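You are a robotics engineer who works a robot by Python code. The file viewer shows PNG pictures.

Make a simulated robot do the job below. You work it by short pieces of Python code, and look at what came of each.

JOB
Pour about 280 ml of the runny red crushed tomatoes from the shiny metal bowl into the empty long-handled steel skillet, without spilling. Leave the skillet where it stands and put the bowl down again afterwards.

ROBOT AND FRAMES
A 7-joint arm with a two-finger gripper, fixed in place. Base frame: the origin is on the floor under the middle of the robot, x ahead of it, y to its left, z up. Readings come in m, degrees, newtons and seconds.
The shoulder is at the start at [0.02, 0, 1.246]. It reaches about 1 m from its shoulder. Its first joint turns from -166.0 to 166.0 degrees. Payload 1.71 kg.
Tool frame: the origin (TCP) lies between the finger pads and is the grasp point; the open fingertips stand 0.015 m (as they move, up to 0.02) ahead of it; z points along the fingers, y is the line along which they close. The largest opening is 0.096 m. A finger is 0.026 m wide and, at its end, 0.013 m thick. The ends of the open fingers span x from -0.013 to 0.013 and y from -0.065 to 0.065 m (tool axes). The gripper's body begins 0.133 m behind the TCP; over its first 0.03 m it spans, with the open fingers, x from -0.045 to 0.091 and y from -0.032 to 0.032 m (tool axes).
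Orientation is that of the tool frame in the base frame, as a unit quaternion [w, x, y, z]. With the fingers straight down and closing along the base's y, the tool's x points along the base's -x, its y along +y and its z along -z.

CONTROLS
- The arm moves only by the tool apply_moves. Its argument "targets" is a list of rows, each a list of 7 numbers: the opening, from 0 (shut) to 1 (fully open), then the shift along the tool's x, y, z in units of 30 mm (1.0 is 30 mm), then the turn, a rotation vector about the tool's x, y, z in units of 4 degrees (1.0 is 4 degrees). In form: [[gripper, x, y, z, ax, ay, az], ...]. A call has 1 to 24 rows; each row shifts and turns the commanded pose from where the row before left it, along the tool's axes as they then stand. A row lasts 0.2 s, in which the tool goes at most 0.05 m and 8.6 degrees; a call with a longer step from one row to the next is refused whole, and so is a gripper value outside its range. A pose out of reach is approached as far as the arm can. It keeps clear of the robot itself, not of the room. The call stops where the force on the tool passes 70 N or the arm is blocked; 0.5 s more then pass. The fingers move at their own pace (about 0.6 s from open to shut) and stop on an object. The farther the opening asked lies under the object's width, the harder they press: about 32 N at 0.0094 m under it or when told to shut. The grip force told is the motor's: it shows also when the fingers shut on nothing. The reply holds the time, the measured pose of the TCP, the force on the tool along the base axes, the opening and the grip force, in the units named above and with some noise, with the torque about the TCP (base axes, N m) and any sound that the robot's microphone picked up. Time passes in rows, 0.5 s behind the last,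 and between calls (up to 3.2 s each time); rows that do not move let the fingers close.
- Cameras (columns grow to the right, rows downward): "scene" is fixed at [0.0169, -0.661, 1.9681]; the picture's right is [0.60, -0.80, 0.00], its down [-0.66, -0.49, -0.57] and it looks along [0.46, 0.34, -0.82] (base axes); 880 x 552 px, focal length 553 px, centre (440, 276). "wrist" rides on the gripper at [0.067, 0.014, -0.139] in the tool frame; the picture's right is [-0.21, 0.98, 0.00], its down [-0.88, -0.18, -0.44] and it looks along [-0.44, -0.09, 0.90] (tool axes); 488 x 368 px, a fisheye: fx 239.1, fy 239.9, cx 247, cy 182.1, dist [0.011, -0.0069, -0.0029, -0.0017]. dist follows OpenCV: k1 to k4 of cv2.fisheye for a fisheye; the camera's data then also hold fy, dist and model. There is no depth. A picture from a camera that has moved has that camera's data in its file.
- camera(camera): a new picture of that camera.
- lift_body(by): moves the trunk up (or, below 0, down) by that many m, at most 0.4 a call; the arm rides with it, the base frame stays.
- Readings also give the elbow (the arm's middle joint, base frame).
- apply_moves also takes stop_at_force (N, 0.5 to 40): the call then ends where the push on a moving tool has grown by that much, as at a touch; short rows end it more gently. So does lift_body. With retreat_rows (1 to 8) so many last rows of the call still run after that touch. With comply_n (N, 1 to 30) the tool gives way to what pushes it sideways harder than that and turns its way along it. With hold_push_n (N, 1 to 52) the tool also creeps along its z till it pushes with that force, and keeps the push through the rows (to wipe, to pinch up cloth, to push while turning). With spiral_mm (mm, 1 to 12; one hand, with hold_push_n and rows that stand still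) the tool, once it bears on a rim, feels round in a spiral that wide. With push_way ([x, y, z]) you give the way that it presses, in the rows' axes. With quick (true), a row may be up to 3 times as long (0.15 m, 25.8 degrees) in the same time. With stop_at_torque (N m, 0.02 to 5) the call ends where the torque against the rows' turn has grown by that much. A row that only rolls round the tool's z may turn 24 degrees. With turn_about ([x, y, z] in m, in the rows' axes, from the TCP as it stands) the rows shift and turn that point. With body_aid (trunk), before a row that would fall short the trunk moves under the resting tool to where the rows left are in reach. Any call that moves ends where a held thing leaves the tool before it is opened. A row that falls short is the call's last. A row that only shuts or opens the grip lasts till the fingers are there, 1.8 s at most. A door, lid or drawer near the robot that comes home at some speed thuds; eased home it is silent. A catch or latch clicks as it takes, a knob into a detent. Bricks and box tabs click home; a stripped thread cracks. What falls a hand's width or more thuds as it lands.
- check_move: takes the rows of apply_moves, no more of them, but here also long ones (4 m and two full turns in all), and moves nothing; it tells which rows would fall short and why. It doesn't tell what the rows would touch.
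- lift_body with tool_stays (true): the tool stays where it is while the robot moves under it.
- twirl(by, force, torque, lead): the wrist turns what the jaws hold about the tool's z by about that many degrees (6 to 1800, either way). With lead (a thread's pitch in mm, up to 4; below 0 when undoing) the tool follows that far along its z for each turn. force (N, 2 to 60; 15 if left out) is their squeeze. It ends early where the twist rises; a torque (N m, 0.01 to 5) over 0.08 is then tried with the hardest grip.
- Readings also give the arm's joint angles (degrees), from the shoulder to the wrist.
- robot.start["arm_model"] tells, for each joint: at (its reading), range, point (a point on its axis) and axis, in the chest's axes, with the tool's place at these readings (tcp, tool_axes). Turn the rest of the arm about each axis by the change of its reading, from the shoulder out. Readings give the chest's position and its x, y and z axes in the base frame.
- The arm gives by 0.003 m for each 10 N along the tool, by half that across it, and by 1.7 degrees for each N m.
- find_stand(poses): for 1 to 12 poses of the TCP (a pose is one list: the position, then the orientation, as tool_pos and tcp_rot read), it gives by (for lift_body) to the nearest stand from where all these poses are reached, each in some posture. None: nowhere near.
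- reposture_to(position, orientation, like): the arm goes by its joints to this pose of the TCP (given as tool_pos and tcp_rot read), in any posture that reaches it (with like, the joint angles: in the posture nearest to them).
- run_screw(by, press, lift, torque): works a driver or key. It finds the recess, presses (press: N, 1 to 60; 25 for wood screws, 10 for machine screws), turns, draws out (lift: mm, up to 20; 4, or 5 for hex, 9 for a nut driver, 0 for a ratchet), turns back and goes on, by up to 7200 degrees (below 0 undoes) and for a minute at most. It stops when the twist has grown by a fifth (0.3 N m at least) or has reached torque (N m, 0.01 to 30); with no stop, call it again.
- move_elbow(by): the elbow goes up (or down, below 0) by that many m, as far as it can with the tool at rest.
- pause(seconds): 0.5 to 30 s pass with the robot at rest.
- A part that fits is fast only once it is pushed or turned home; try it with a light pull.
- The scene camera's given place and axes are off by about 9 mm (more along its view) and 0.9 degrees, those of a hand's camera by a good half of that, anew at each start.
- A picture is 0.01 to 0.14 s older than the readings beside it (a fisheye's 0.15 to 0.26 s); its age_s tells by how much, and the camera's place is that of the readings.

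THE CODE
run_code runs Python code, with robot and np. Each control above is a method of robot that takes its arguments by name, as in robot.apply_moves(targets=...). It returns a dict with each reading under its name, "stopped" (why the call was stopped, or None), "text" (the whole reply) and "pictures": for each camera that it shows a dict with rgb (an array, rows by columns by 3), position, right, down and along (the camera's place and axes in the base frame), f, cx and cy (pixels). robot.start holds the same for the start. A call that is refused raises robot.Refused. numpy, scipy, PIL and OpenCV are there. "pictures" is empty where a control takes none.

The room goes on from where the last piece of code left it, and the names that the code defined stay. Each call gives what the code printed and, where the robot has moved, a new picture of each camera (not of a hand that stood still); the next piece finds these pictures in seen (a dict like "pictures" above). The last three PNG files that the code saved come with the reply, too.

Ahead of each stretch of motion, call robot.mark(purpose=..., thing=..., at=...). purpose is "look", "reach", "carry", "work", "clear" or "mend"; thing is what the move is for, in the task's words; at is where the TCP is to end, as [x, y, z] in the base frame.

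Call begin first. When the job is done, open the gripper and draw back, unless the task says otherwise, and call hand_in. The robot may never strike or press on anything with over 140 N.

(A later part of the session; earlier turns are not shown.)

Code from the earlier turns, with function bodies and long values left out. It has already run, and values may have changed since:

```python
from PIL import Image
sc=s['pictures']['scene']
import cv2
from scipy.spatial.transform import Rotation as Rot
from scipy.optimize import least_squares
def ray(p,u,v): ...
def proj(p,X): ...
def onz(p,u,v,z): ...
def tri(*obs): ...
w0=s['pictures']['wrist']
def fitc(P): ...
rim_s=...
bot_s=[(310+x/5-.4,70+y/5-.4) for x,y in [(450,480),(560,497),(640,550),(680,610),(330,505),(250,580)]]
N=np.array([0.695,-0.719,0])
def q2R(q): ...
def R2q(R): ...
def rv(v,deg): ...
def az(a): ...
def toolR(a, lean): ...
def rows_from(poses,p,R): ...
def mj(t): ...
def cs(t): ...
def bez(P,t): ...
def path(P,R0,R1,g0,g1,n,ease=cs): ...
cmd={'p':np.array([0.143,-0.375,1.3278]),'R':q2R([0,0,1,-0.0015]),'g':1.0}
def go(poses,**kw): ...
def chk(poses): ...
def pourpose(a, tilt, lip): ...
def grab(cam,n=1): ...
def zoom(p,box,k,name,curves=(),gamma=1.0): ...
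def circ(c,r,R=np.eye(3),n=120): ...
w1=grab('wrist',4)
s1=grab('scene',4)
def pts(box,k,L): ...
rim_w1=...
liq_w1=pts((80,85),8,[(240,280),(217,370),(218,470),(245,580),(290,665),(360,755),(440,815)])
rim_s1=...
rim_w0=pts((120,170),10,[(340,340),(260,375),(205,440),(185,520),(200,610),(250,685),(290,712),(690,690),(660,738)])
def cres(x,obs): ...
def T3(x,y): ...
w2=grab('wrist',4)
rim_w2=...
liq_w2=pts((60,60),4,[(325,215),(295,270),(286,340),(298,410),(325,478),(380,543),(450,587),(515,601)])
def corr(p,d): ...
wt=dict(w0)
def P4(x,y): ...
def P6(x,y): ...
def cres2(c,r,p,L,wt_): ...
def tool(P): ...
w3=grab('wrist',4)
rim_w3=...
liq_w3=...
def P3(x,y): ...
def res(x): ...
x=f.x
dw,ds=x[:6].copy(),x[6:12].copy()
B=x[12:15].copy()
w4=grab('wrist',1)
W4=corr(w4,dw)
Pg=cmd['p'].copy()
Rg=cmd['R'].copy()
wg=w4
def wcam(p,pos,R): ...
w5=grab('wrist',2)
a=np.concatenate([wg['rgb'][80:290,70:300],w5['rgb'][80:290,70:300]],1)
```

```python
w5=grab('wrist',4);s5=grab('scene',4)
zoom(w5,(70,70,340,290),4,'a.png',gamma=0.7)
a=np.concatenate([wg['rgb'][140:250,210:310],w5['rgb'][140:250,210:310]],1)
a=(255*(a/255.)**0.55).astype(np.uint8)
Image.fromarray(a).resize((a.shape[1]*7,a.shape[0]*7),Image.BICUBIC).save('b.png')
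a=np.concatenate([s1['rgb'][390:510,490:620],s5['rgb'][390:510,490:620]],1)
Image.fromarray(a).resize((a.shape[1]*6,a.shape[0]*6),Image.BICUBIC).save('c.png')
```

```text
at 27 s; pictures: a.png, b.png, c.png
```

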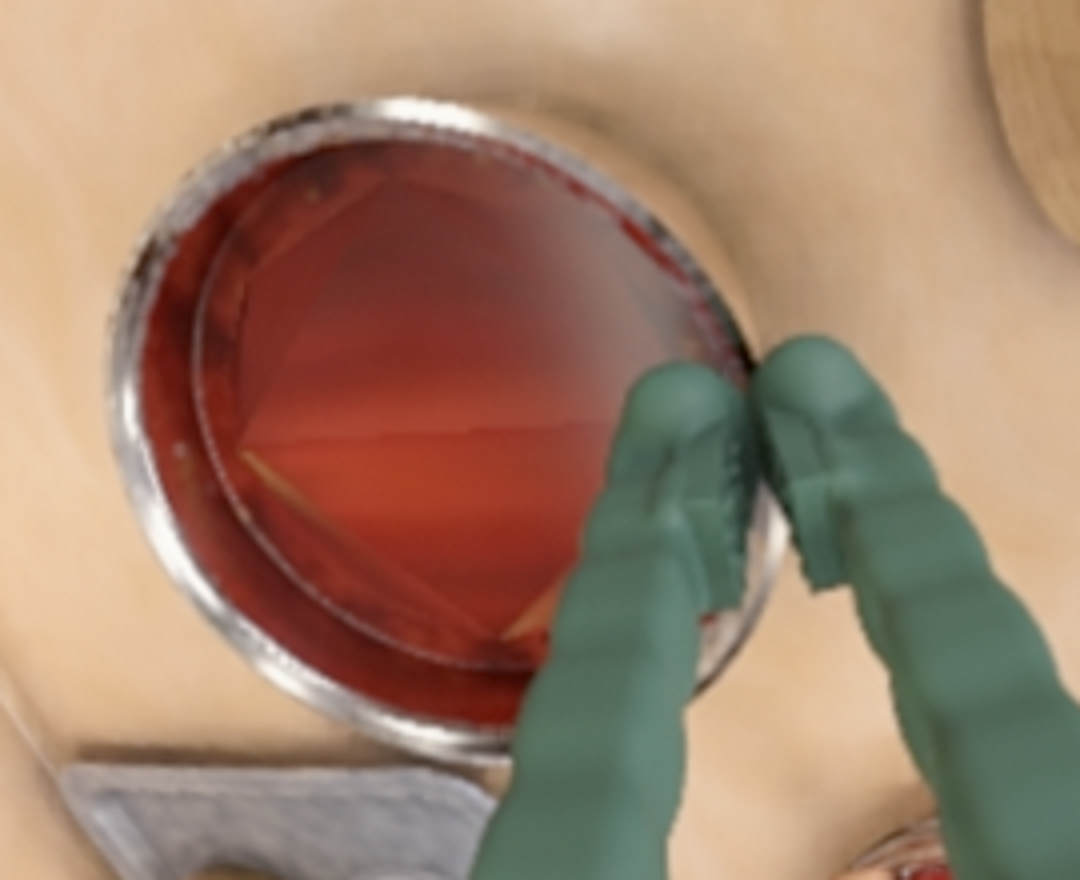

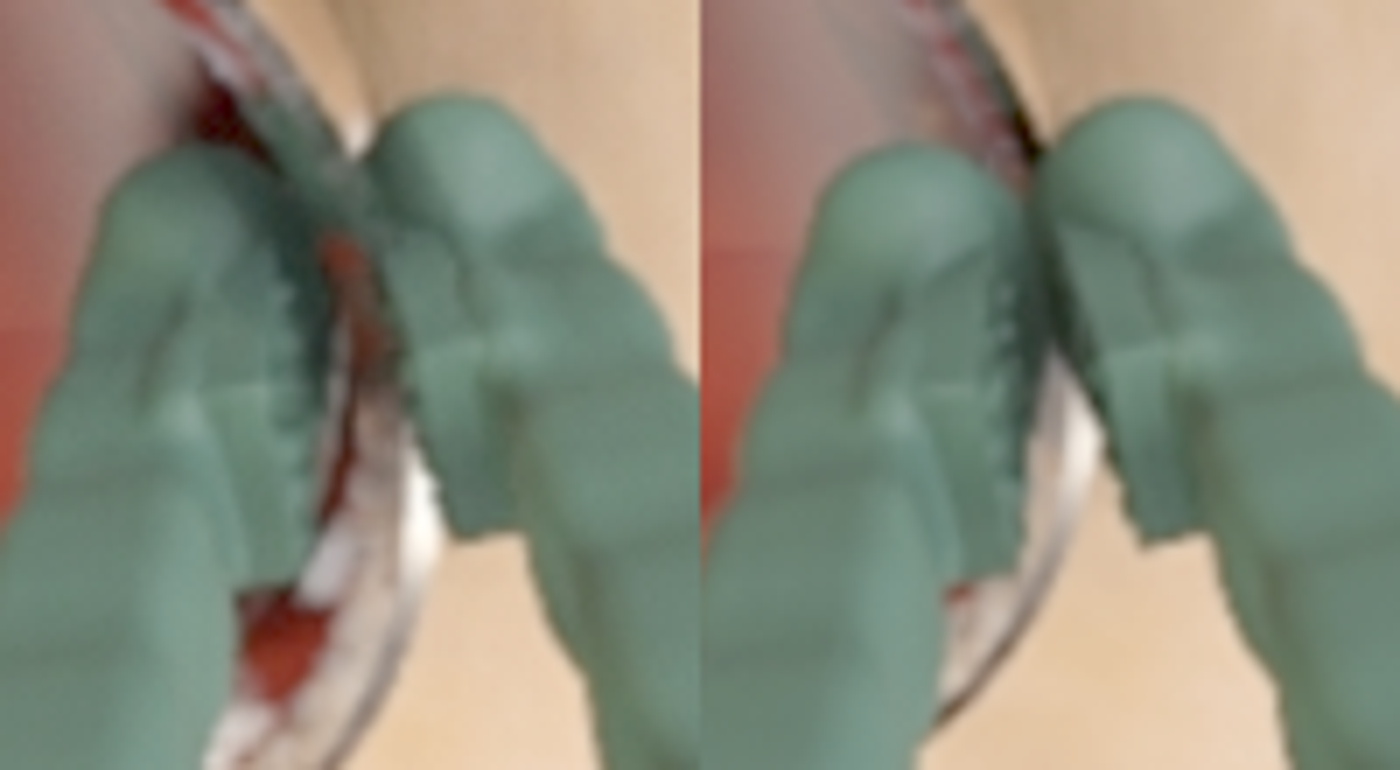

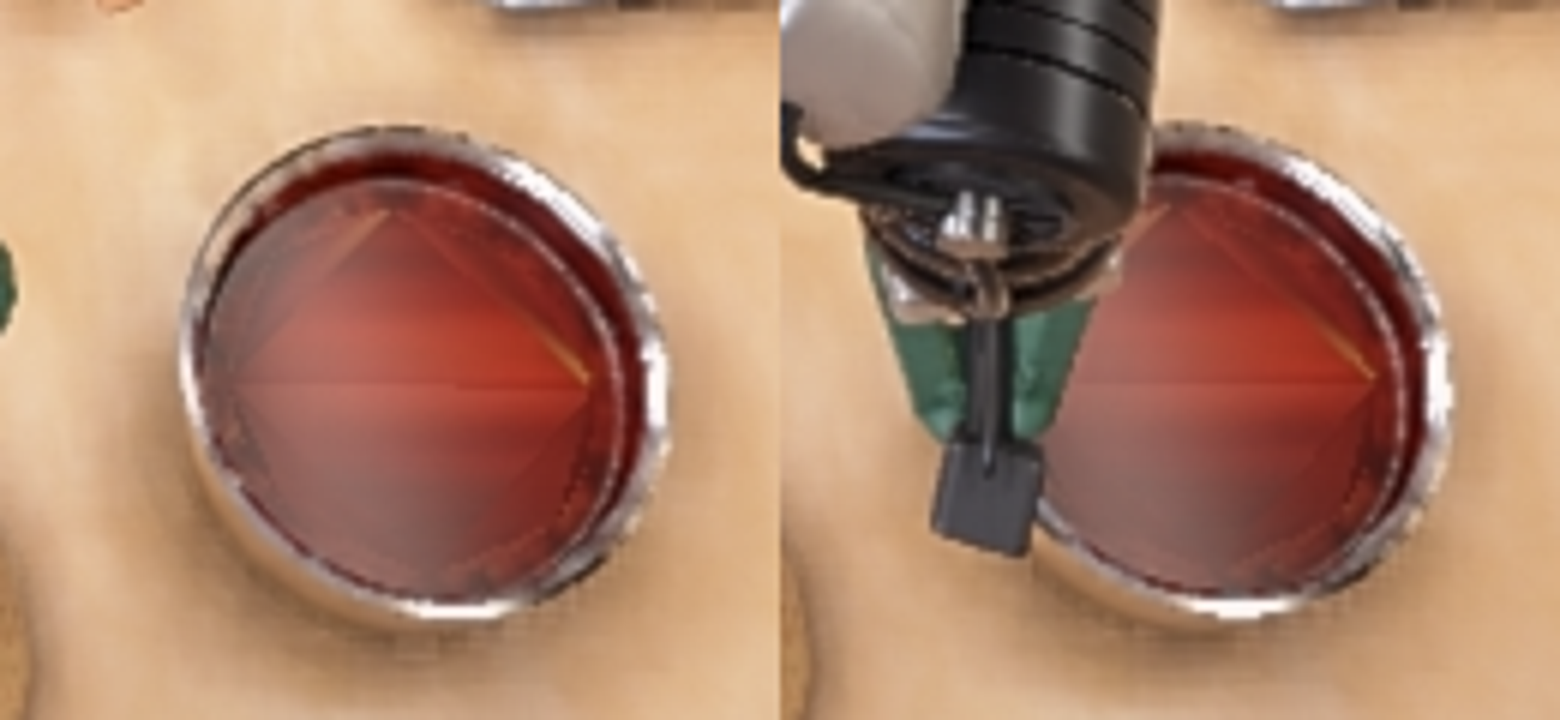

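```python
rim_w5=pts((70,70),4,[(390,96),(290,112),(200,165),(140,245),(110,340),(112,440),(145,545),(210,635),(300,708),(400,752),(490,767),(705,688),(760,612),(787,530),(735,335),(670,245),(580,165),(480,112)])
liq_w5=pts((70,70),4,[(235,225),(205,290),(197,365),(210,445),(245,518),(305,590),(385,642),(480,665)])
V={'w0':w0,'w1':w1,'w2':w2,'w3':w3,'w5':w5}
sift=cv2.SIFT_create(contrastThreshold=0.008)
def feats(p):
    a=p['rgb'].astype(int);g=((a[...,1]>a[...,0]+12)&(a[...,1]>a[...,2]-5)).astype(np.uint8)
    m=1-cv2.dilate(g,np.ones((13,13),np.uint8))
    yy,xx=np.mgrid[:368,:488];m[np.hypot(xx-244,yy-184)>245]=0
    cv2.fillPoly(m,[proj(corr(p,dw),circ(B,0.09)).astype(np.int32)],0)
    G=cv2.resize(cv2.cvtColor(p['rgb'],cv2.COLOR_RGB2GRAY),None,fx=2,fy=2,interpolation=cv2.INTER_CUBIC)
    k,d=sift.detectAndCompute(G,cv2.resize(m,None,fx=2,fy=2,interpolation=cv2.INTER_NEAREST))
    return np.array([q.pt for q in k])/2-0.25,d
F={n:feats(p) for n,p in V.items()}
M=[];names=list(V)
for i in range(5):
  for j in range(i+1,5):
    a,b=names[i],names[j];c=0
    for m,n in cv2.BFMatcher().knnMatch(F[a][1],F[b][1],k=2):
        if m.distance<0.75*n.distance:
            ua,ub=F[a][0][m.queryIdx],F[b][0][m.trainIdx]
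            X,e=tri((V[a],*ua),(V[b],*ub))
            er=np.linalg.norm(proj(V[a],X)[0]-ua)+np.linalg.norm(proj(V[b],X)[0]-ub)
            if er<5: M.append((a,b,ua,ub));c+=1
    print(a,b,c)
for z in [0.96,0.97,0.98,0.99]:
    print(z,[ (np.round(fitc([onz(p,u,v,z) for u,v in L])[0],4),round(fitc([onz(p,u,v,z) for u,v in L])[1],4),round(fitc([onz(p,u,v,z) for u,v in L])[2],4)) for p,L in [(w1,rim_w1),(w2,rim_w2),(w3,rim_w3),(w5,rim_w5),(s1,rim_s1)]])
```

```text
w0 w1 16
w0 w2 3
w0 w3 2
w0 w5 5
w1 w2 154
w1 w3 53
w1 w5 76
w2 w3 104
w2 w5 158
w3 w5 177
0.96 [(array([ 0.4063, -0.6626]), np.float64(0.0829), np.float64(0.0013)), (array([ 0.4036, -0.6555]), np.float64(0.0842), np.float64(0.0011)), (array([ 0.4082, -0.6496]), np.float64(0.0905), np.float64(0.0012)), (array([ 0.4085, -0.6522]), np.float64(0.0887), np.float64(0.0012)), (array([ 0.4008, -0.6476]), np.float64(0.0747), np.float64(0.0006))]
0.97 [(array([ 0.3977, -0.6577]), np.float64(0.0796), np.float64(0.0013)), (array([ 0.3965, -0.6534]), np.float64(0.08), np.float64(0.0011)), (array([ 0.3991, -0.6483]), np.float64(0.0846), np.float64(0.0012)), (array([ 0.4005, -0.6509]), np.float64(0.0837), np.float64(0.0012)), (array([ 0.397 , -0.6478]), np.float64(0.074), np.float64(0.0006))]
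0.98 [(array([ 0.3892, -0.6528]), np.float64(0.0762), np.float64(0.0012)), (array([ 0.3893, -0.6512]), np.float64(0.0759), np.float64(0.001)), (array([ 0.39  , -0.6471]), np.float64(0.0788), np.float64(0.0011)), (array([ 0.3924, -0.6497]), np.float64(0.0787), np.float64(0.0011)), (array([ 0.3932, -0.6479]), np.float64(0.0733), np.float64(0.0006))]
0.99 [(array([ 0.3806, -0.6479]), np.float64(0.0728), np.float64(0.0011)), (array([ 0.3821, -0.6491]), np.float64(0.0717), np.float64(0.0009)), (array([ 0.3809, -0.6458]), np.float64(0.0729), np.float64(0.001)), (array([ 0.3844, -0.6485]), np.float64(0.0736), np.float64(0.001)), (array([ 0.3894, -0.648 ]), np.float64(0.0725), np.float64(0.0006))]
at 27 s; pictures: none, as the robot has not moved
```

```python
def rays(p,UV):
    UV=np.array(UV,float);xx=(UV[:,0]-p['cx'])/p['f'];yy=(UV[:,1]-p['cy'])/p['fy'];rd=np.hypot(xx,yy);th=rd.copy();k=p['dist']
    for i in range(6): th=rd/(1+k[0]*th**2+k[1]*th**4+k[2]*th**6+k[3]*th**8)
    d=np.c_[np.sin(th)*xx/rd,np.sin(th)*yy/rd,np.cos(th)]
    return d@np.array([p['right'],p['down'],p['along']])
pairs={}
for a,b,ua,ub in M: pairs.setdefault((a,b),[]).append((ua,ub))
RIM={'w1':rim_w1,'w2':rim_w2,'w3':rim_w3,'w5':rim_w5,'w0':rim_w0}
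LIQ={'w1':liq_w1,'w2':liq_w2,'w3':liq_w3,'w5':liq_w5}
def mk(x):
    out={}
    for i,n in enumerate(names):
        q=corr(corr(V[n],x[:6]),x[15+6*i:21+6*i]);q['f']=239.1*(1+x[6]);q['fy']=239.9*(1+x[6]);q['cx']=247+x[7]*240;q['cy']=182.1+x[8]*240;out[n]=q
    return out
def res2(x,fs):
    W=mk(x);o=list(x[:3]/0.004)+list(x[3:6]/0.008)+list(x[6:9]/fs)
    for i in range(5): o+=list(x[15+6*i:18+6*i]/0.0007)+list(x[18+6*i:21+6*i]/0.003)
    for (a,b),L in pairs.items():
        da=rays(W[a],[l[0] for l in L]);db=rays(W[b],[l[1] for l in L]);t=W[b]['position']-W[a]['position'];t=t/np.linalg.norm(t)
        na=np.cross(t,da);nb=np.cross(t,db)
        o+=list((na*db).sum(1)/np.sqrt((na**2).sum(1)+(nb**2).sum(1))*240/0.5)
    c=x[9:12]
    for n in RIM: o+=cres2(c,x[12],W[n],RIM[n],.7)
    for n in LIQ: o+=cres2(np.r_[c[:2],x[13]],x[14],W[n],LIQ[n],1.5)
    o+=[(x[12]-0.0731*(1.968-c[2])/0.986)/0.0008]
    return np.array(o)
for fs in [1e-4,0.03]:
    x0=np.r_[np.zeros(9),0.385,-0.65,0.99,0.073,0.97,0.062,np.zeros(30)]
    f=least_squares(res2,x0,x_scale=0.001,loss='soft_l1',args=(fs,),max_nfev=40)
    y=f.x;sd=np.sqrt(np.diag(np.linalg.inv(f.jac.T@f.jac)))
    print(fs,f.cost,'dw',y[:3],np.degrees(y[3:6]),'intr',y[6],y[7:9]*240,'rim',y[9:13],'liq',y[13:15]);print(sd[:15]);print(y[15:].reshape(5,6))
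    W=mk(y);Z=np.array([tri((W[a],*ua),(W[b],*ub))[0] for a,b,ua,ub in M if (a,b) in [('w1','w2'),('w1','w3'),('w1','w5'),('w0','w1')]])
    print(np.histogram(Z[:,2],np.arange(0.88,0.97,0.005)))
```

```text
0.0001 348.6659790802631 dw [-0.0034 -0.0002  0.0003] [0.4801 0.3366 0.1107] intr 3.2223065447264206e-06 [0.0001 0.    ] rim [ 0.3824 -0.651   0.9873  0.073 ] liq [0.9659 0.0625]
[0.0036 0.0034 0.0037 0.0047 0.0043 0.0061 0.0001 0.0001 0.0001 0.0036 0.0033 0.0041 0.0007 0.0043 0.0007]
[[-0.     -0.0001 -0.      0.0005 -0.0011 -0.0001]
 [-0.0002  0.0004  0.0004 -0.0017 -0.0007 -0.0019]
 [ 0.0012 -0.0003 -0.0025 -0.0022  0.0033  0.001 ]
 [-0.0013 -0.0003 -0.0002  0.0025 -0.0008  0.0001]
 [ 0.0002  0.0003  0.0008  0.002   0.001   0.0009]]
(array([ 0,  1,  1,  1,  0,  2,  4,  9, 18, 29, 12,  9,  3,  4,  3,  7,  3]), array([0.88 , 0.885, 0.89 , 0.895, 0.9  , 0.905, 0.91 , 0.915, 0.92 , 0.925, 0.93 , 0.935, 0.94 , 0.945, 0.95 , 0.955, 0.96 , 0.965]))
0.03 346.04290587679793 dw [-0.0026 -0.0001 -0.0004] [ 0.4215  0.4659 -0.0277] intr 0.016018388721195213 [1.1988 0.4069] rim [ 0.383  -0.6503  0.9855  0.0727] liq [0.9642 0.0622]
[0.0035 0.0034 0.0037 0.0088 0.0086 0.0061 0.0072 0.0078 0.0089 0.0036 0.0032 0.0042 0.0006 0.0044 0.0007]
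[[ 0.     -0.0001  0.     -0.0006 -0.0006  0.0012]
 [-0.0003  0.0004  0.0001 -0.0002 -0.0013 -0.0029]
 [ 0.0012 -0.0003 -0.0024 -0.0016  0.0038  0.0003]
 [-0.0013 -0.0003  0.      0.0017 -0.0007 -0.    ]
 [ 0.0002  0.0002  0.0009  0.0018  0.0009  0.0006]]
(array([ 0,  0,  1,  1,  2,  3,  7, 18, 20, 22, 10,  4,  3,  5,  5,  5,  2]), array([0.88 , 0.885, 0.89 , 0.895, 0.9  , 0.905, 0.91 , 0.915, 0.92 , 0.925, 0.93 , 0.935, 0.94 , 0.945, 0.95 , 0.955, 0.96 , 0.965]))
at 27 s; pictures: none, as the robot has not moved
```

```python
Rg=toolR(134,11);pg=np.array([0.3398,-0.6088,0.965])
robot.mark(purpose='mend',thing='shiny metal bowl',at=[float(v) for v in pg])
r=go([(0.24,cmd['p'],cmd['R'])]+path([cmd['p'],pg],cmd['R'],Rg,0.24,0.24,6),stop_at_force=4)
w6=grab('wrist',3)
zoom(w6,(60,70,340,310),4,'a.png',gamma=0.7)
zoom(w6,(190,130,330,250),8,'b.png',gamma=0.6)
```

```text
time: 29.9
tool_pos: [0.3383, -0.6084, 0.9647]
tcp_rot: [0.033, -0.373, 0.923, -0.088]
force: [0.8, 0.0, -0.1]
torque: [0.0, 0.02, 0.02]
width: 0.0228
grip_force: 0.1
joint angles: [68.4, 58.0, 5.8, 76.0, -1.1, 35.5, -108.9]
elbow: [0.1569, -0.3345, 1.4273]
joints allow a turn about the tool's z of: [320.0, -100.0]
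trunk travel left (down, up): [-0.325, 0.061]
chest position: [0.0207, -0.0003, 1.2463]
chest axes: [[0.9999, 0.0, -0.0165], [0.0, 1.0, 0.0001], [0.0165, -0.0001, 0.9999]]
err [-0.0015  0.0004 -0.0003] [-0.0321  0.3458 -0.0172]
at 30 s; pictures: scene, wrist, a.png, b.png
```

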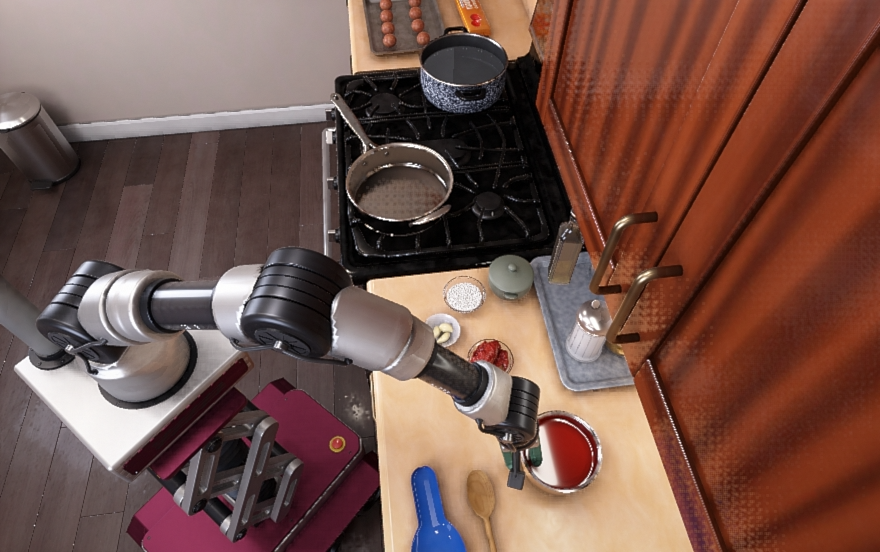

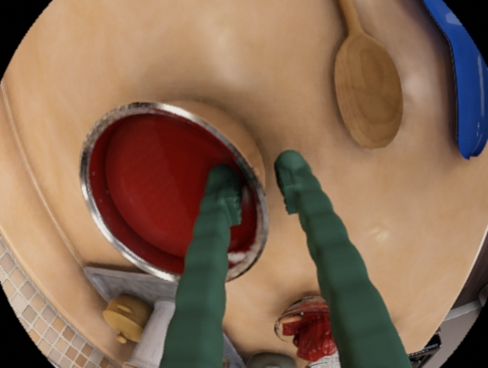

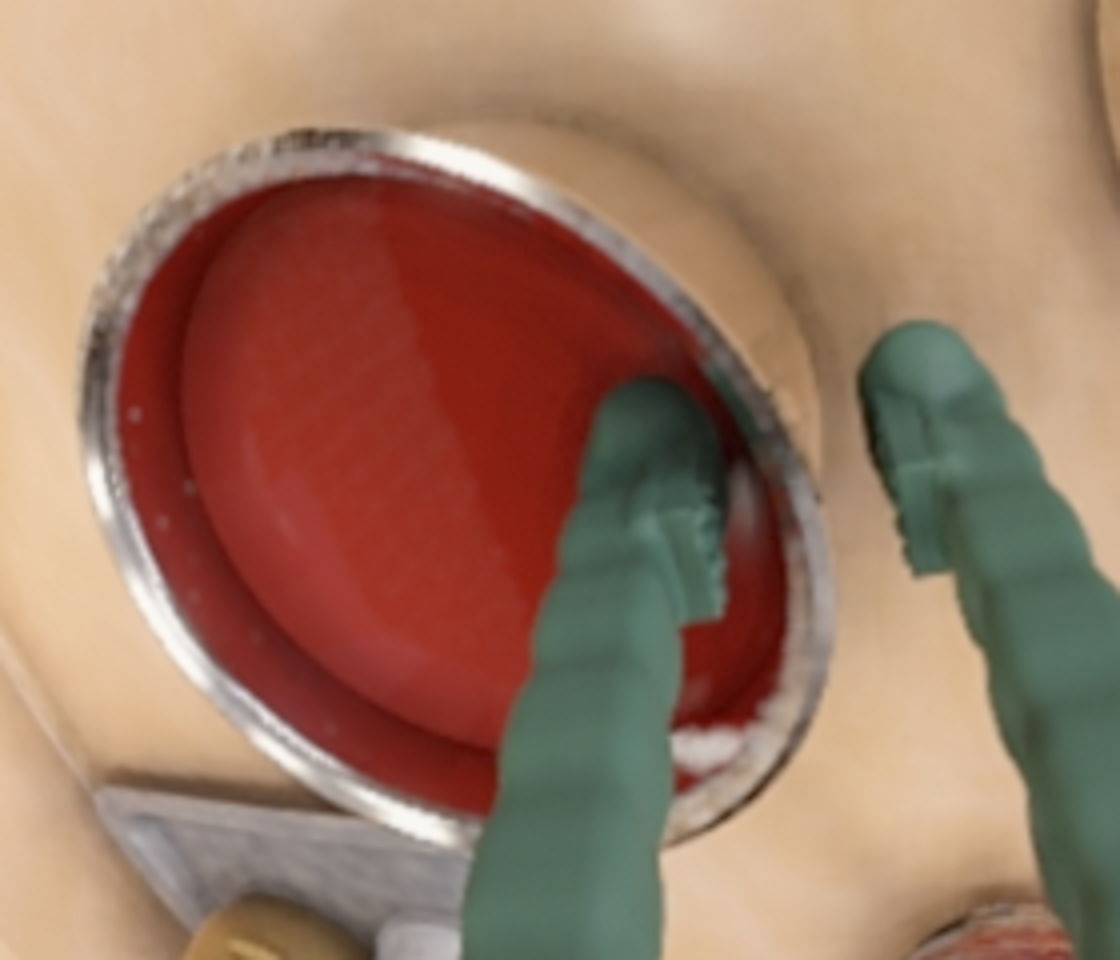

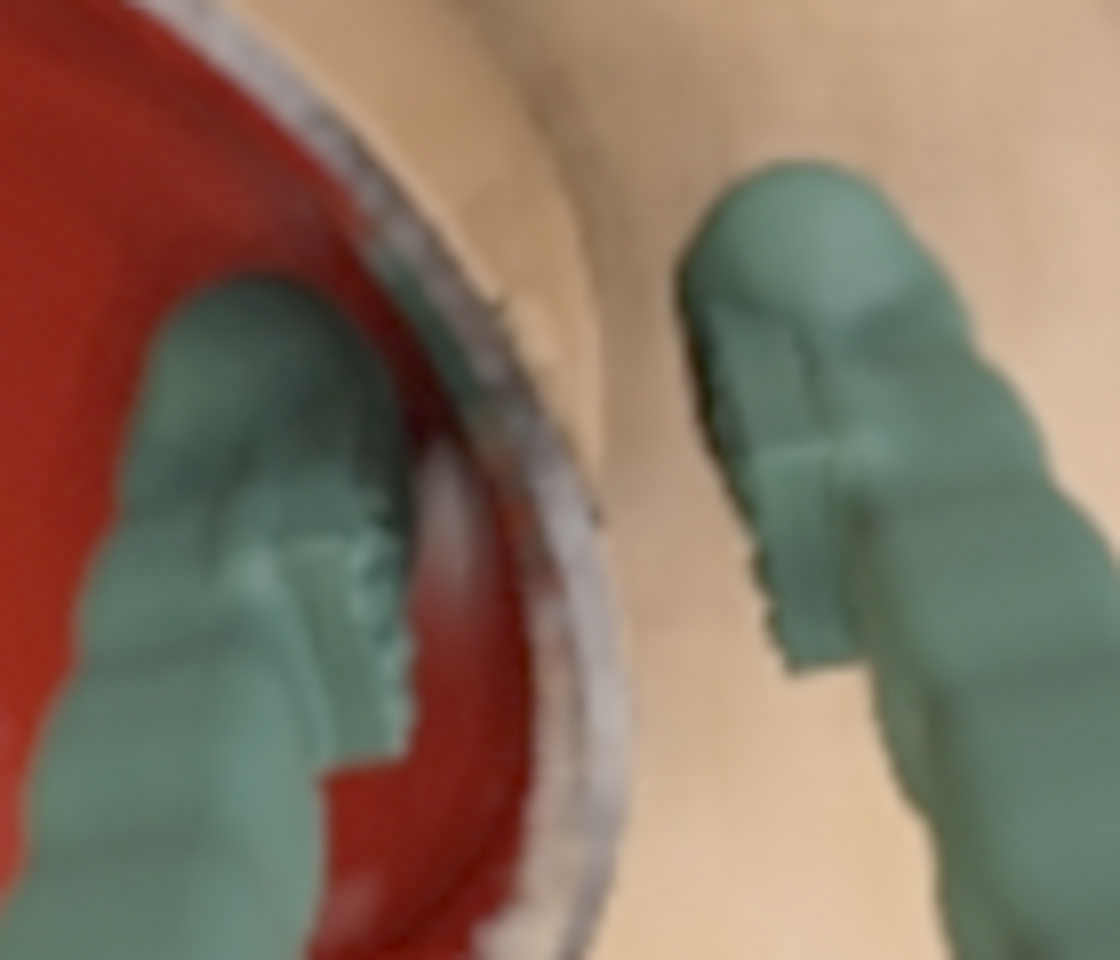

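```python
pg=cmd['p']+np.array([0,0,-0.005])+0.0013*az(134)
r=go(path([cmd['p'],pg],Rg,Rg,0.24,0.24,2)+[(0.24,pg,Rg)]+[(0,pg,Rg)]*4)
w7=grab('wrist',3)
zoom(w7,(60,70,340,310),4,'a.png',gamma=0.7)
zoom(w7,(190,130,330,250),8,'b.png',gamma=0.6)
```

```text
time: 31.7
tool_pos: [0.3376, -0.6084, 0.9593]
tcp_rot: [0.035, -0.371, 0.924, -0.086]
force: [1.5, -2.0, 1.1]
mean force: [0.56, -0.8, 0.92]
torque: [0.16, 0.12, 0.01]
width: 0.0025
grip_force: 29.2
joint angles: [68.8, 58.4, 6.1, 76.1, -1.0, 35.1, -109.1]
elbow: [0.1532, -0.3373, 1.4253]
joints allow a turn about the tool's z of: [320.0, -100.0]
trunk travel left (down, up): [-0.325, 0.061]
chest position: [0.0208, -0.0004, 1.2463]
chest axes: [[0.9999, 0.0, -0.0166], [0.0, 1.0, 0.0001], [0.0166, -0.0001, 0.9999]]
err [-0.0013 -0.0005 -0.0007] [ 0.2833  0.2034 -0.2428]
at 32 s; pictures: scene, wrist, a.png, b.png
```

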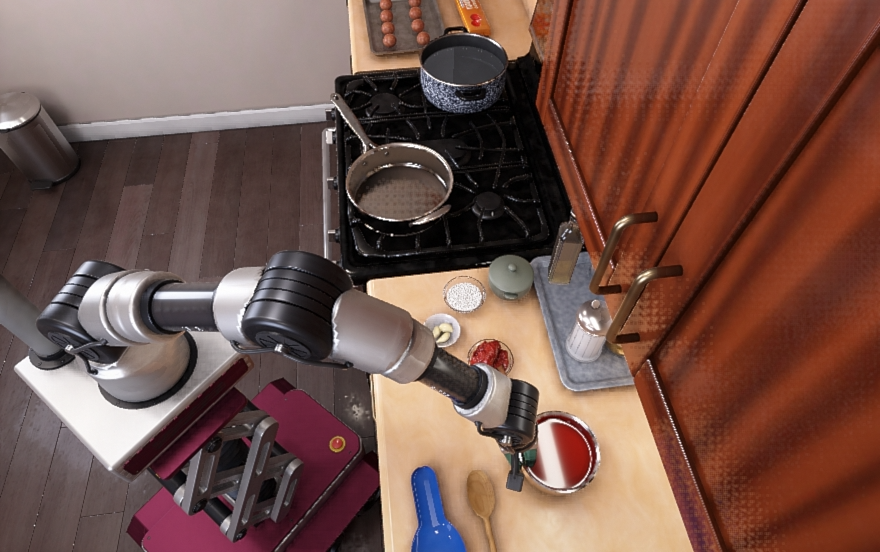

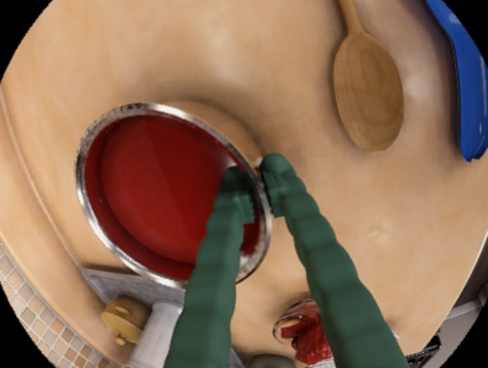

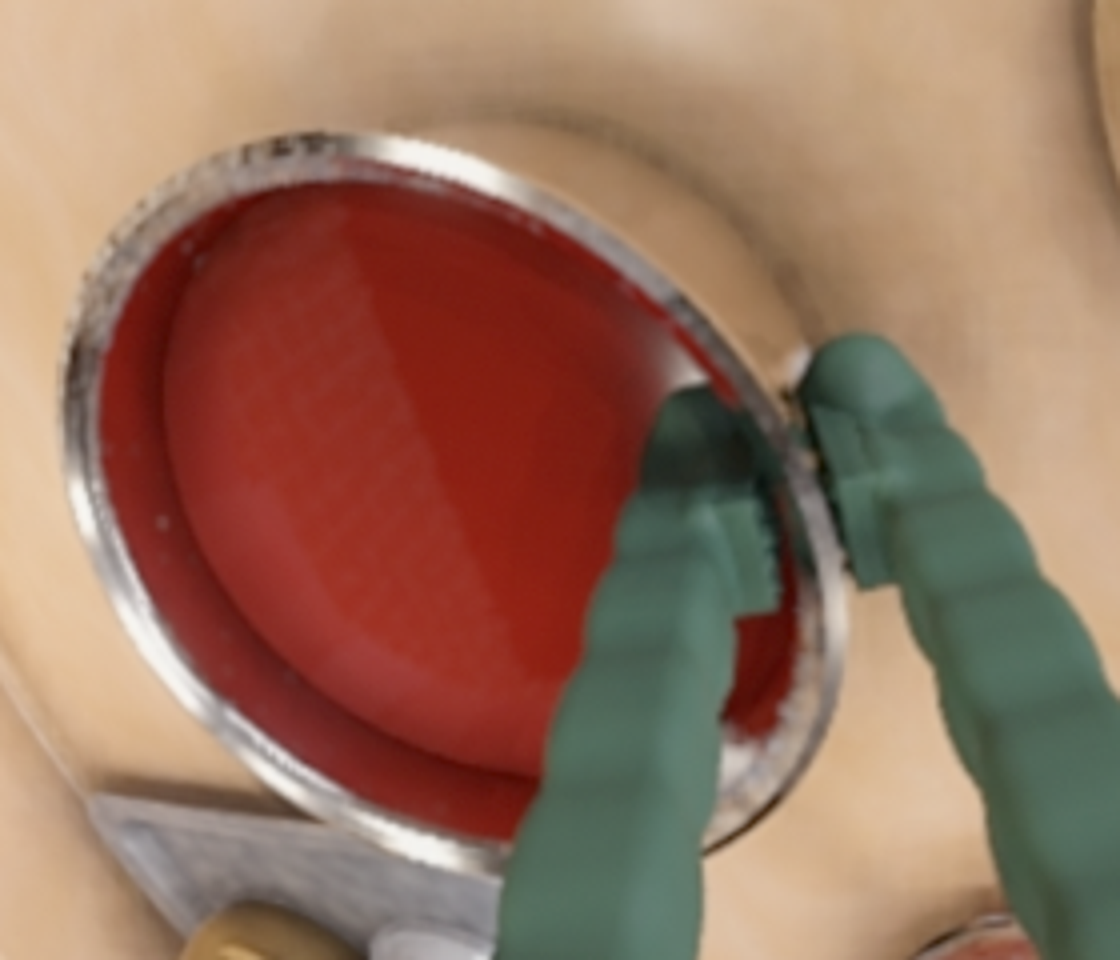

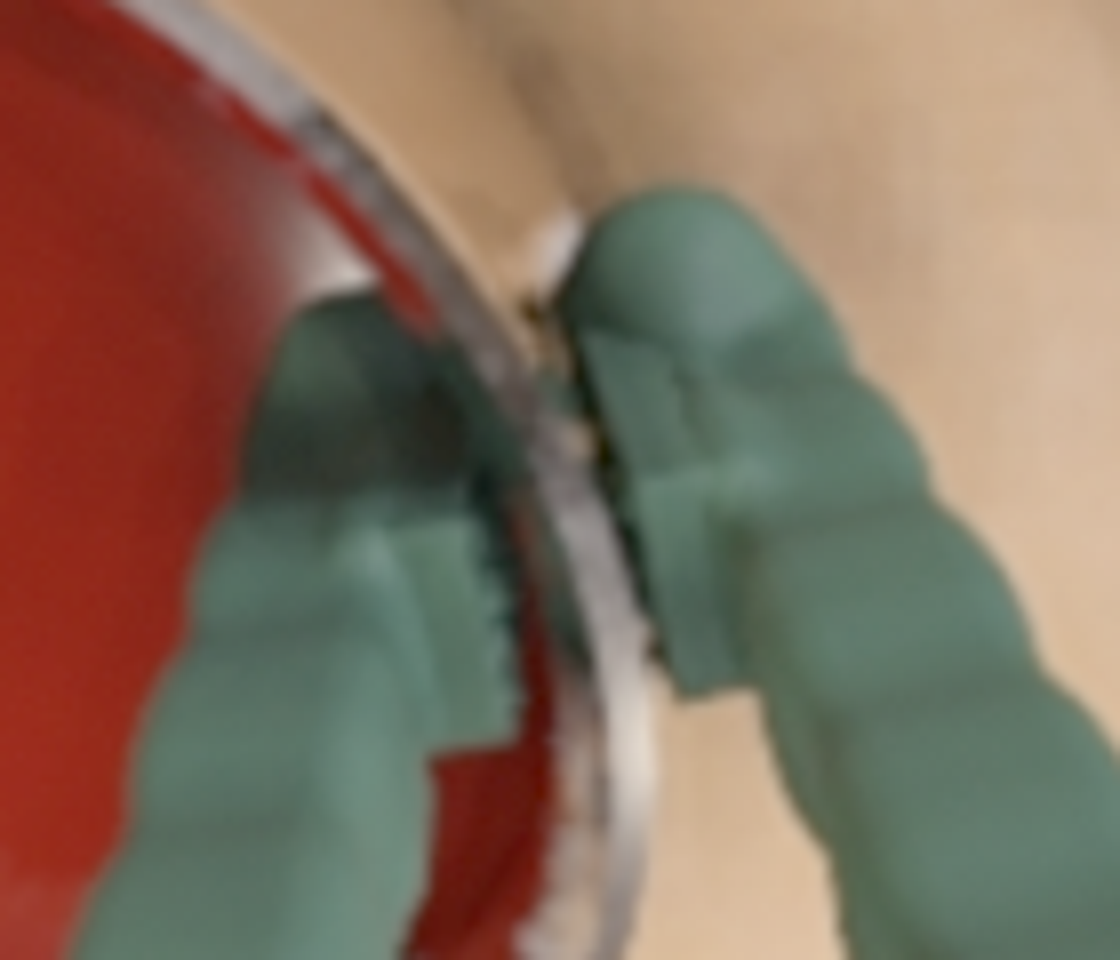

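```python
Pg=cmd['p'].copy();Rg=cmd['R'].copy()
robot.mark(purpose='carry',thing='shiny metal bowl',at=[0.66,0.05,1.11])
r=go(path([Pg,Pg+[0,0,0.02]],Rg,Rg,0,0,6)+[(0,Pg+[0,0,0.02],Rg)]*4)
w8=grab('wrist',2)
a=np.concatenate([w7['rgb'][80:300,60:300],w8['rgb'][80:300,60:300]],1)
Image.fromarray(a).resize((a.shape[1]*3,a.shape[0]*3),Image.BICUBIC).save('a.png')
```

```text
time: 33.8
tool_pos: [0.3378, -0.6073, 0.9766]
tcp_rot: [0.036, -0.372, 0.923, -0.089]
force: [0.3, 0.4, -5.8]
mean force: [-0.04, -0.02, -6.81]
torque: [0.31, 0.33, -0.02]
width: 0.0025
grip_force: 29.4
joint angles: [68.8, 56.3, 6.3, 76.8, -1.1, 36.3, -108.9]
elbow: [0.1557, -0.332, 1.4412]
joints allow a turn about the tool's z of: [320.0, -100.0]
trunk travel left (down, up): [-0.325, 0.061]
chest position: [0.0215, -0.0013, 1.2456]
chest axes: [[0.9999, 0.0, -0.0167], [0.0, 1.0, 0.0006], [0.0167, -0.0006, 0.9999]]
err [-0.0011  0.0006 -0.0034] [-0.0055 -0.0244 -0.0965]
at 34 s; pictures: scene, wrist, a.png
```

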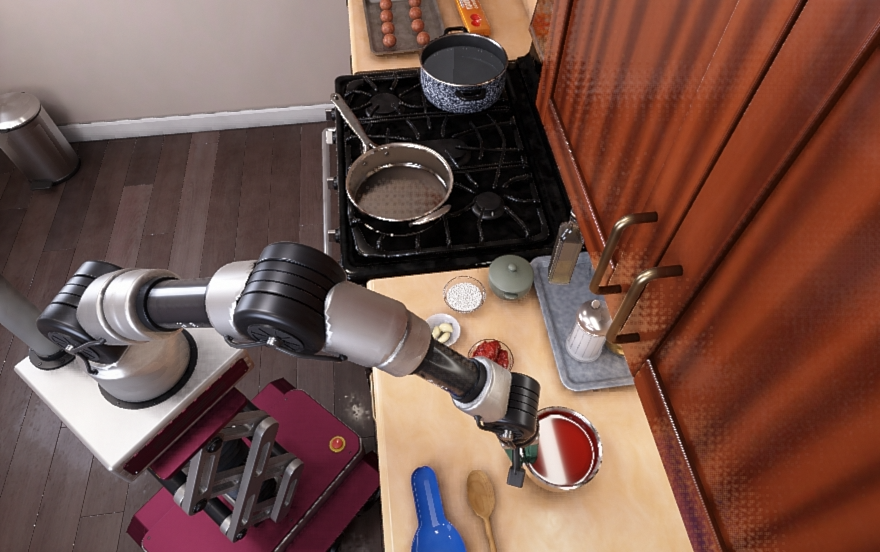

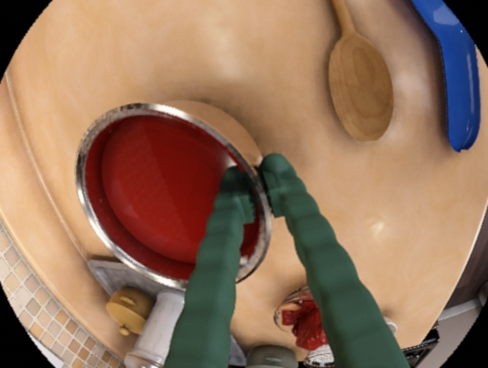

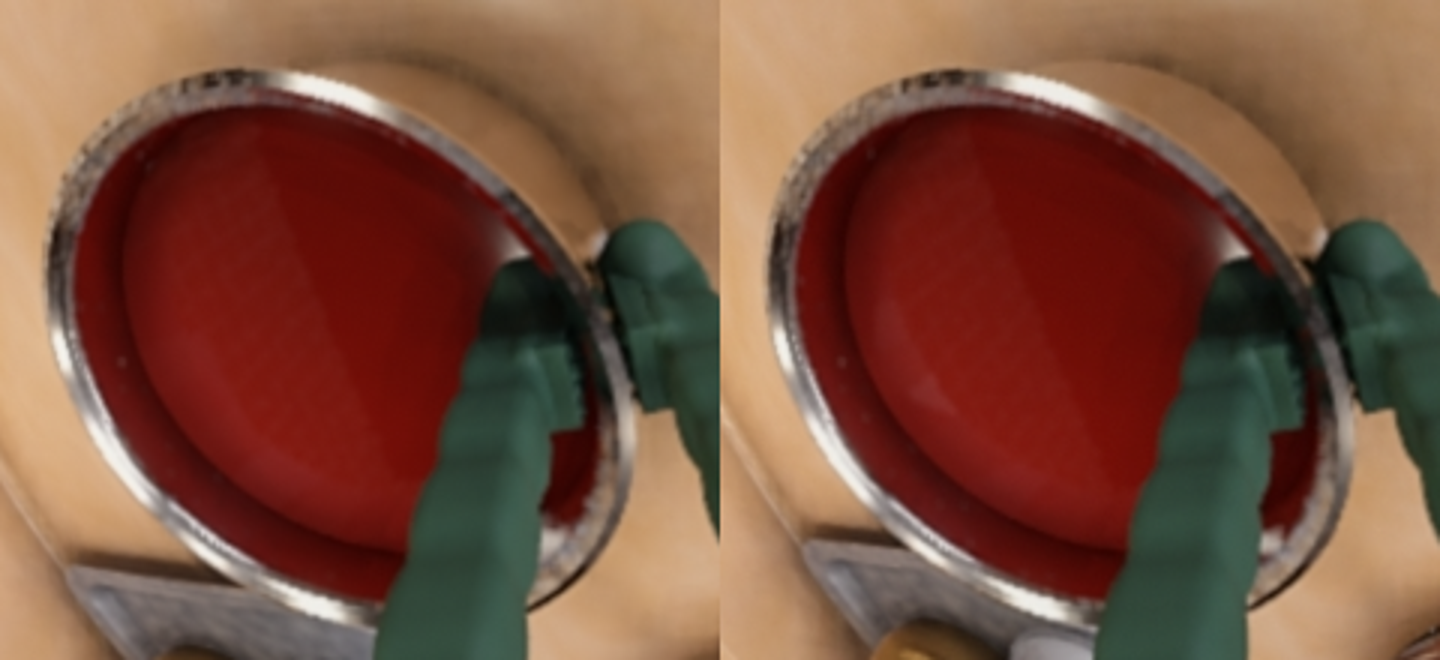

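```python
rim_sw0=pts((340,200),7,[(410,303),(460,287),(520,284),(570,305),(596,360),(592,430),(560,500),(510,555),(465,592)])
for nm,d1,d2 in [('raw',np.zeros(6),np.zeros(6)),('ba',dw,ds),('ba2',y[:6],ds)]:
    Sx=corr(sc,d2);Wx=corr(w0,d1)
    f=least_squares(lambda v:np.array(cres2(v[:3],v[3],Sx,rim_s,1)+cres2(v[:3],v[3],Wx,rim_sw0,1)),[0.72,-0.01,1.0,0.13],x_scale=0.001)
    print(nm,f.x,np.std(f.fun))
    c=f.x[:3]
    g=least_squares(lambda v:np.array(cres2(np.r_[c[:2],v[0]],v[1],Sx,bot_s,1)),[0.95,0.12],x_scale=0.001);print('  bottom',g.x)
# bowl frame in the tool
Bc=np.array([0.3376,-0.6084,0.9593])+0.0695*az(-46)+[0,0,0.022]
bt=Rg.T@(Bc-np.array([0.3376,-0.6084,0.9593]))
lipt=Rg.T@(Bc+0.072*az(-46)-np.array([0.3376,-0.6084,0.9593]))
print(bt,lipt)
def ppose(a,tilt,lip):
    R=toolR(a,11-tilt);return lip-R@lipt,R
S=np.array([0.72,-0.02,1.01])
for a in [90,105,120,134]:
    ps=[(0,cmd['p']+[0,0,.1],Rg)]
    for t in [0,15,30,40,50,60]:
        p,R=ppose(a,t,S+[0,0,0.09-0.0006*t]);ps.append((0,p,R))
    print(a);chk(ps)
```

```text
raw [ 0.7181 -0.0112  1.0099  0.1314] 1.3749426924153734
  bottom [0.9432 0.1156]
ba [ 0.6723 -0.0398  1.046   0.1247] 0.8728945335687796
  bottom [0.9812 0.1109]
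ba2 [ 0.6794 -0.0313  1.0357  0.127 ] 1.5070330737639728
  bottom [0.9675 0.1135]
[-0.     -0.0724 -0.0083] [-0.     -0.1431  0.0054]
90
every row is in reach
105
every row is in reach
120
would fall short: row 7 (row 7: the arm is stretched; short by 0.015 m and 7.0 degrees; no clear posture reaches the last pose from here; it does with the tool turned by [10.0, -17.0, -23.0] degrees about the base axes; with body_aid the robot looks for a place from which the rows are in reach)
134
would fall short: row 7 (row 7: joint 6 at its end (1 is at the shoulder); short by 0.024 m and 10.0 degrees; no clear posture reaches the last pose from here; it does with the tool turned by [14.0, -14.0, -23.0] degrees about the base axes; with body_aid the robot looks for a place from which the rows are in reach)
at 34 s; pictures: scene, wrist
```

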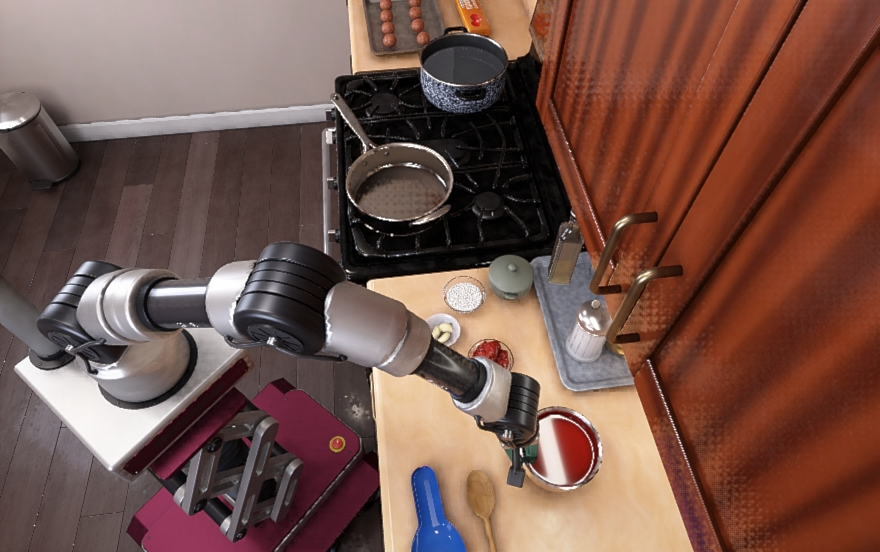

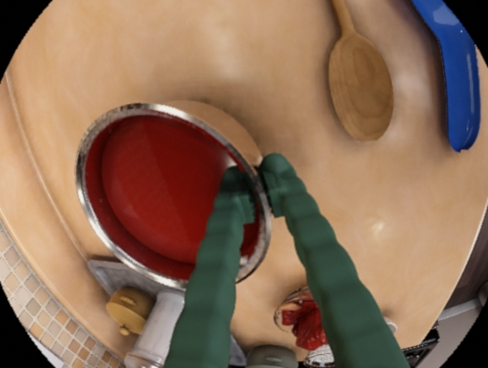

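```python
def trap(n,k):
    v=np.ones(n)
    for i in range(k): v[i]=v[n-1-i]=0.5-0.5*np.cos(np.pi*(i+0.7)/(k+0.7))
    return np.cumsum(v)/v.sum()
def arcpath(P,R0,R1,n,k,g=0):
    T=np.linspace(0,1,400);Q=np.array([bez(P,t) for t in T]);L=np.r_[0,np.cumsum(np.linalg.norm(np.diff(Q,axis=0),axis=1))]
    w=Rot.from_matrix(R1@R0.T).as_rotvec()
    return [(g,bez(P,np.interp(u*L[-1],L,T)),Rot.from_rotvec(w*u).as_matrix()@R0) for u in trap(n,k)]
A=112
Rc=toolR(A,11);Pc=np.r_[np.array([0.695,-0.025])+0.1415*az(A)[:2],1.135]
carry=arcpath([cmd['p'],[0.325,-0.585,1.10],[0.38,-0.45,1.16],[0.52,-0.2,1.135],Pc],Rg,Rc,24,6)
pp=cmd['p']
for g,p,R in carry:
    c=p+R@bt;wr=p-0.257*R[:,2]
    print(p.round(3),round(np.linalg.norm(p-pp),3),'bottom',round(c[2]-0.072,3),'spoon',round(np.linalg.norm(c[:2]-[0.425,-0.525]),3),'sugar',round(np.linalg.norm(c[:2]-[0.637,-0.565]),3),'wrist n,z',round(wr@N,3),round(wr[2],3));pp=p
chk(carry)
```

```text
[ 0.339 -0.608  0.981] 0.001 bottom 0.931 spoon 0.138 sugar 0.267 wrist n,z 0.623 1.234
[ 0.338 -0.606  0.988] 0.007 bottom 0.938 spoon 0.137 sugar 0.267 wrist n,z 0.622 1.24
[ 0.337 -0.601  1.004] 0.017 bottom 0.954 spoon 0.133 sugar 0.267 wrist n,z 0.618 1.256
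[ 0.338 -0.589  1.029] 0.028 bottom 0.979 spoon 0.122 sugar 0.263 wrist n,z 0.61 1.281
[ 0.344 -0.566  1.058] 0.038 bottom 1.008 spoon 0.099 sugar 0.253 wrist n,z 0.597 1.31
[ 0.356 -0.531  1.084] 0.045 bottom 1.034 spoon 0.064 sugar 0.237 wrist n,z 0.58 1.336
[ 0.372 -0.491  1.103] 0.047 bottom 1.053 spoon 0.022 sugar 0.222 wrist n,z 0.563 1.355
[ 0.391 -0.449  1.116] 0.048 bottom 1.066 spoon 0.023 sugar 0.212 wrist n,z 0.546 1.368
[ 0.41  -0.407  1.124] 0.048 bottom 1.074 spoon 0.068 sugar 0.212 wrist n,z 0.529 1.377
[ 0.43  -0.364  1.13 ] 0.048 bottom 1.08 spoon 0.114 sugar 0.22 wrist n,z 0.512 1.382
[ 0.451 -0.321  1.134] 0.048 bottom 1.084 spoon 0.16 sugar 0.238 wrist n,z 0.496 1.386
[ 0.471 -0.278  1.136] 0.048 bottom 1.086 spoon 0.206 sugar 0.262 wrist n,z 0.479 1.389
[ 0.491 -0.235  1.138] 0.048 bottom 1.088 spoon 0.253 sugar 0.292 wrist n,z 0.463 1.39
[ 0.511 -0.192  1.138] 0.048 bottom 1.088 spoon 0.299 sugar 0.326 wrist n,z 0.446 1.39
[ 0.531 -0.149  1.138] 0.048 bottom 1.088 spoon 0.345 sugar 0.362 wrist n,z 0.429 1.39
[ 0.551 -0.106  1.137] 0.048 bottom 1.087 spoon 0.392 sugar 0.401 wrist n,z 0.412 1.39
[ 0.571 -0.062  1.137] 0.048 bottom 1.087 spoon 0.438 sugar 0.442 wrist n,z 0.395 1.389
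[ 0.59  -0.019  1.136] 0.048 bottom 1.086 spoon 0.484 sugar 0.484 wrist n,z 0.377 1.388
[0.608 0.022 1.136] 0.045 bottom 1.086 spoon 0.528 sugar 0.524 wrist n,z 0.36 1.388
[0.622 0.057 1.135] 0.038 bottom 1.085 spoon 0.565 sugar 0.559 wrist n,z 0.345 1.387
[0.633 0.083 1.135] 0.028 bottom 1.085 spoon 0.592 sugar 0.584 wrist n,z 0.334 1.387
[0.639 0.098 1.135] 0.017 bottom 1.085 spoon 0.608 sugar 0.6 wrist n,z 0.328 1.387
[0.642 0.105 1.135] 0.007 bottom 1.085 spoon 0.615 sugar 0.606 wrist n,z 0.325 1.387
[0.642 0.106 1.135] 0.001 bottom 1.085 spoon 0.617 sugar 0.608 wrist n,z 0.324 1.387
every row is in reach
at 34 s; pictures: scene, wrist
```

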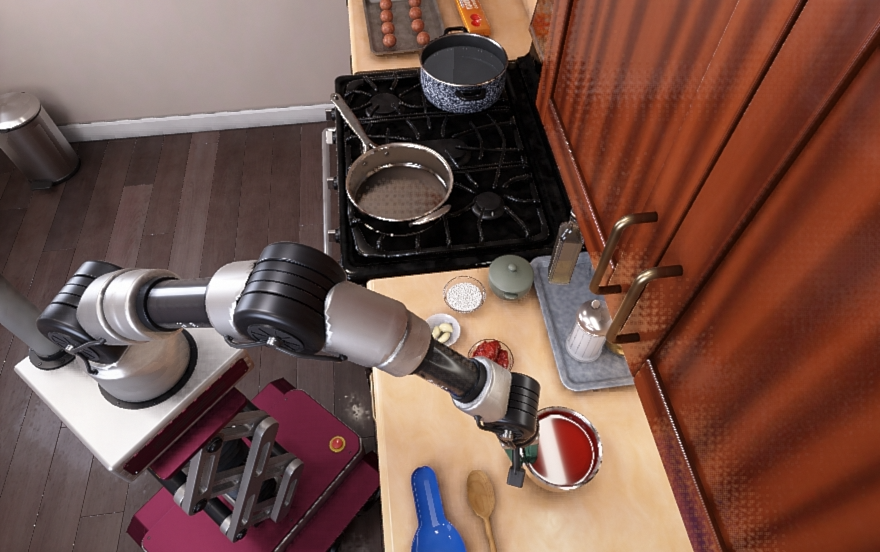

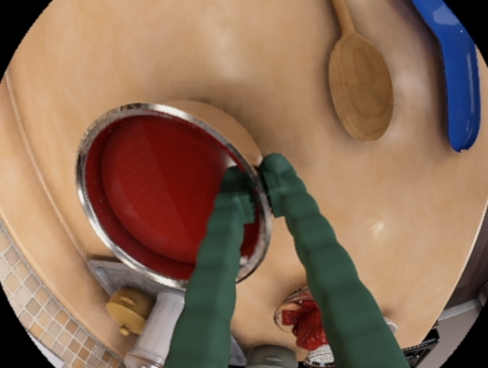

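```python
robot.mark(purpose='carry',thing='shiny metal bowl',at=[float(v) for v in Pc])
r=go(carry)
w9=grab('wrist',3);s9=grab('scene',3)
zoom(w9,(0,0,488,368),3,'a.png',gamma=0.7)
zoom(s9,(280,40,520,260),5,'b.png',gamma=0.8)
```

```text
time: 39.4
tool_pos: [0.6412, 0.1064, 1.1356]
tcp_rot: [0.019, -0.191, 0.977, -0.093]
force: [0.0, 0.2, -5.9]
torque: [0.41, 0.18, 0.01]
width: 0.0025
grip_force: 29.7
joint angles: [-18.3, 39.5, -6.0, 80.1, -8.5, 58.2, -3.9]
elbow: [0.2917, 0.0864, 1.5317]
joints allow a turn about the tool's z of: [220.0, -190.0]
trunk travel left (down, up): [-0.325, 0.061]
chest position: [0.0214, 0.0007, 1.2461]
chest axes: [[0.9999, 0.0, -0.0172], [0.0, 1.0, -0.0001], [0.0172, 0.0001, 0.9999]]
err [-0.0008  0.0002  0.0006] [ 0.1335 -0.0448  0.132 ]
at 39 s; pictures: scene, wrist, a.png, b.png
```

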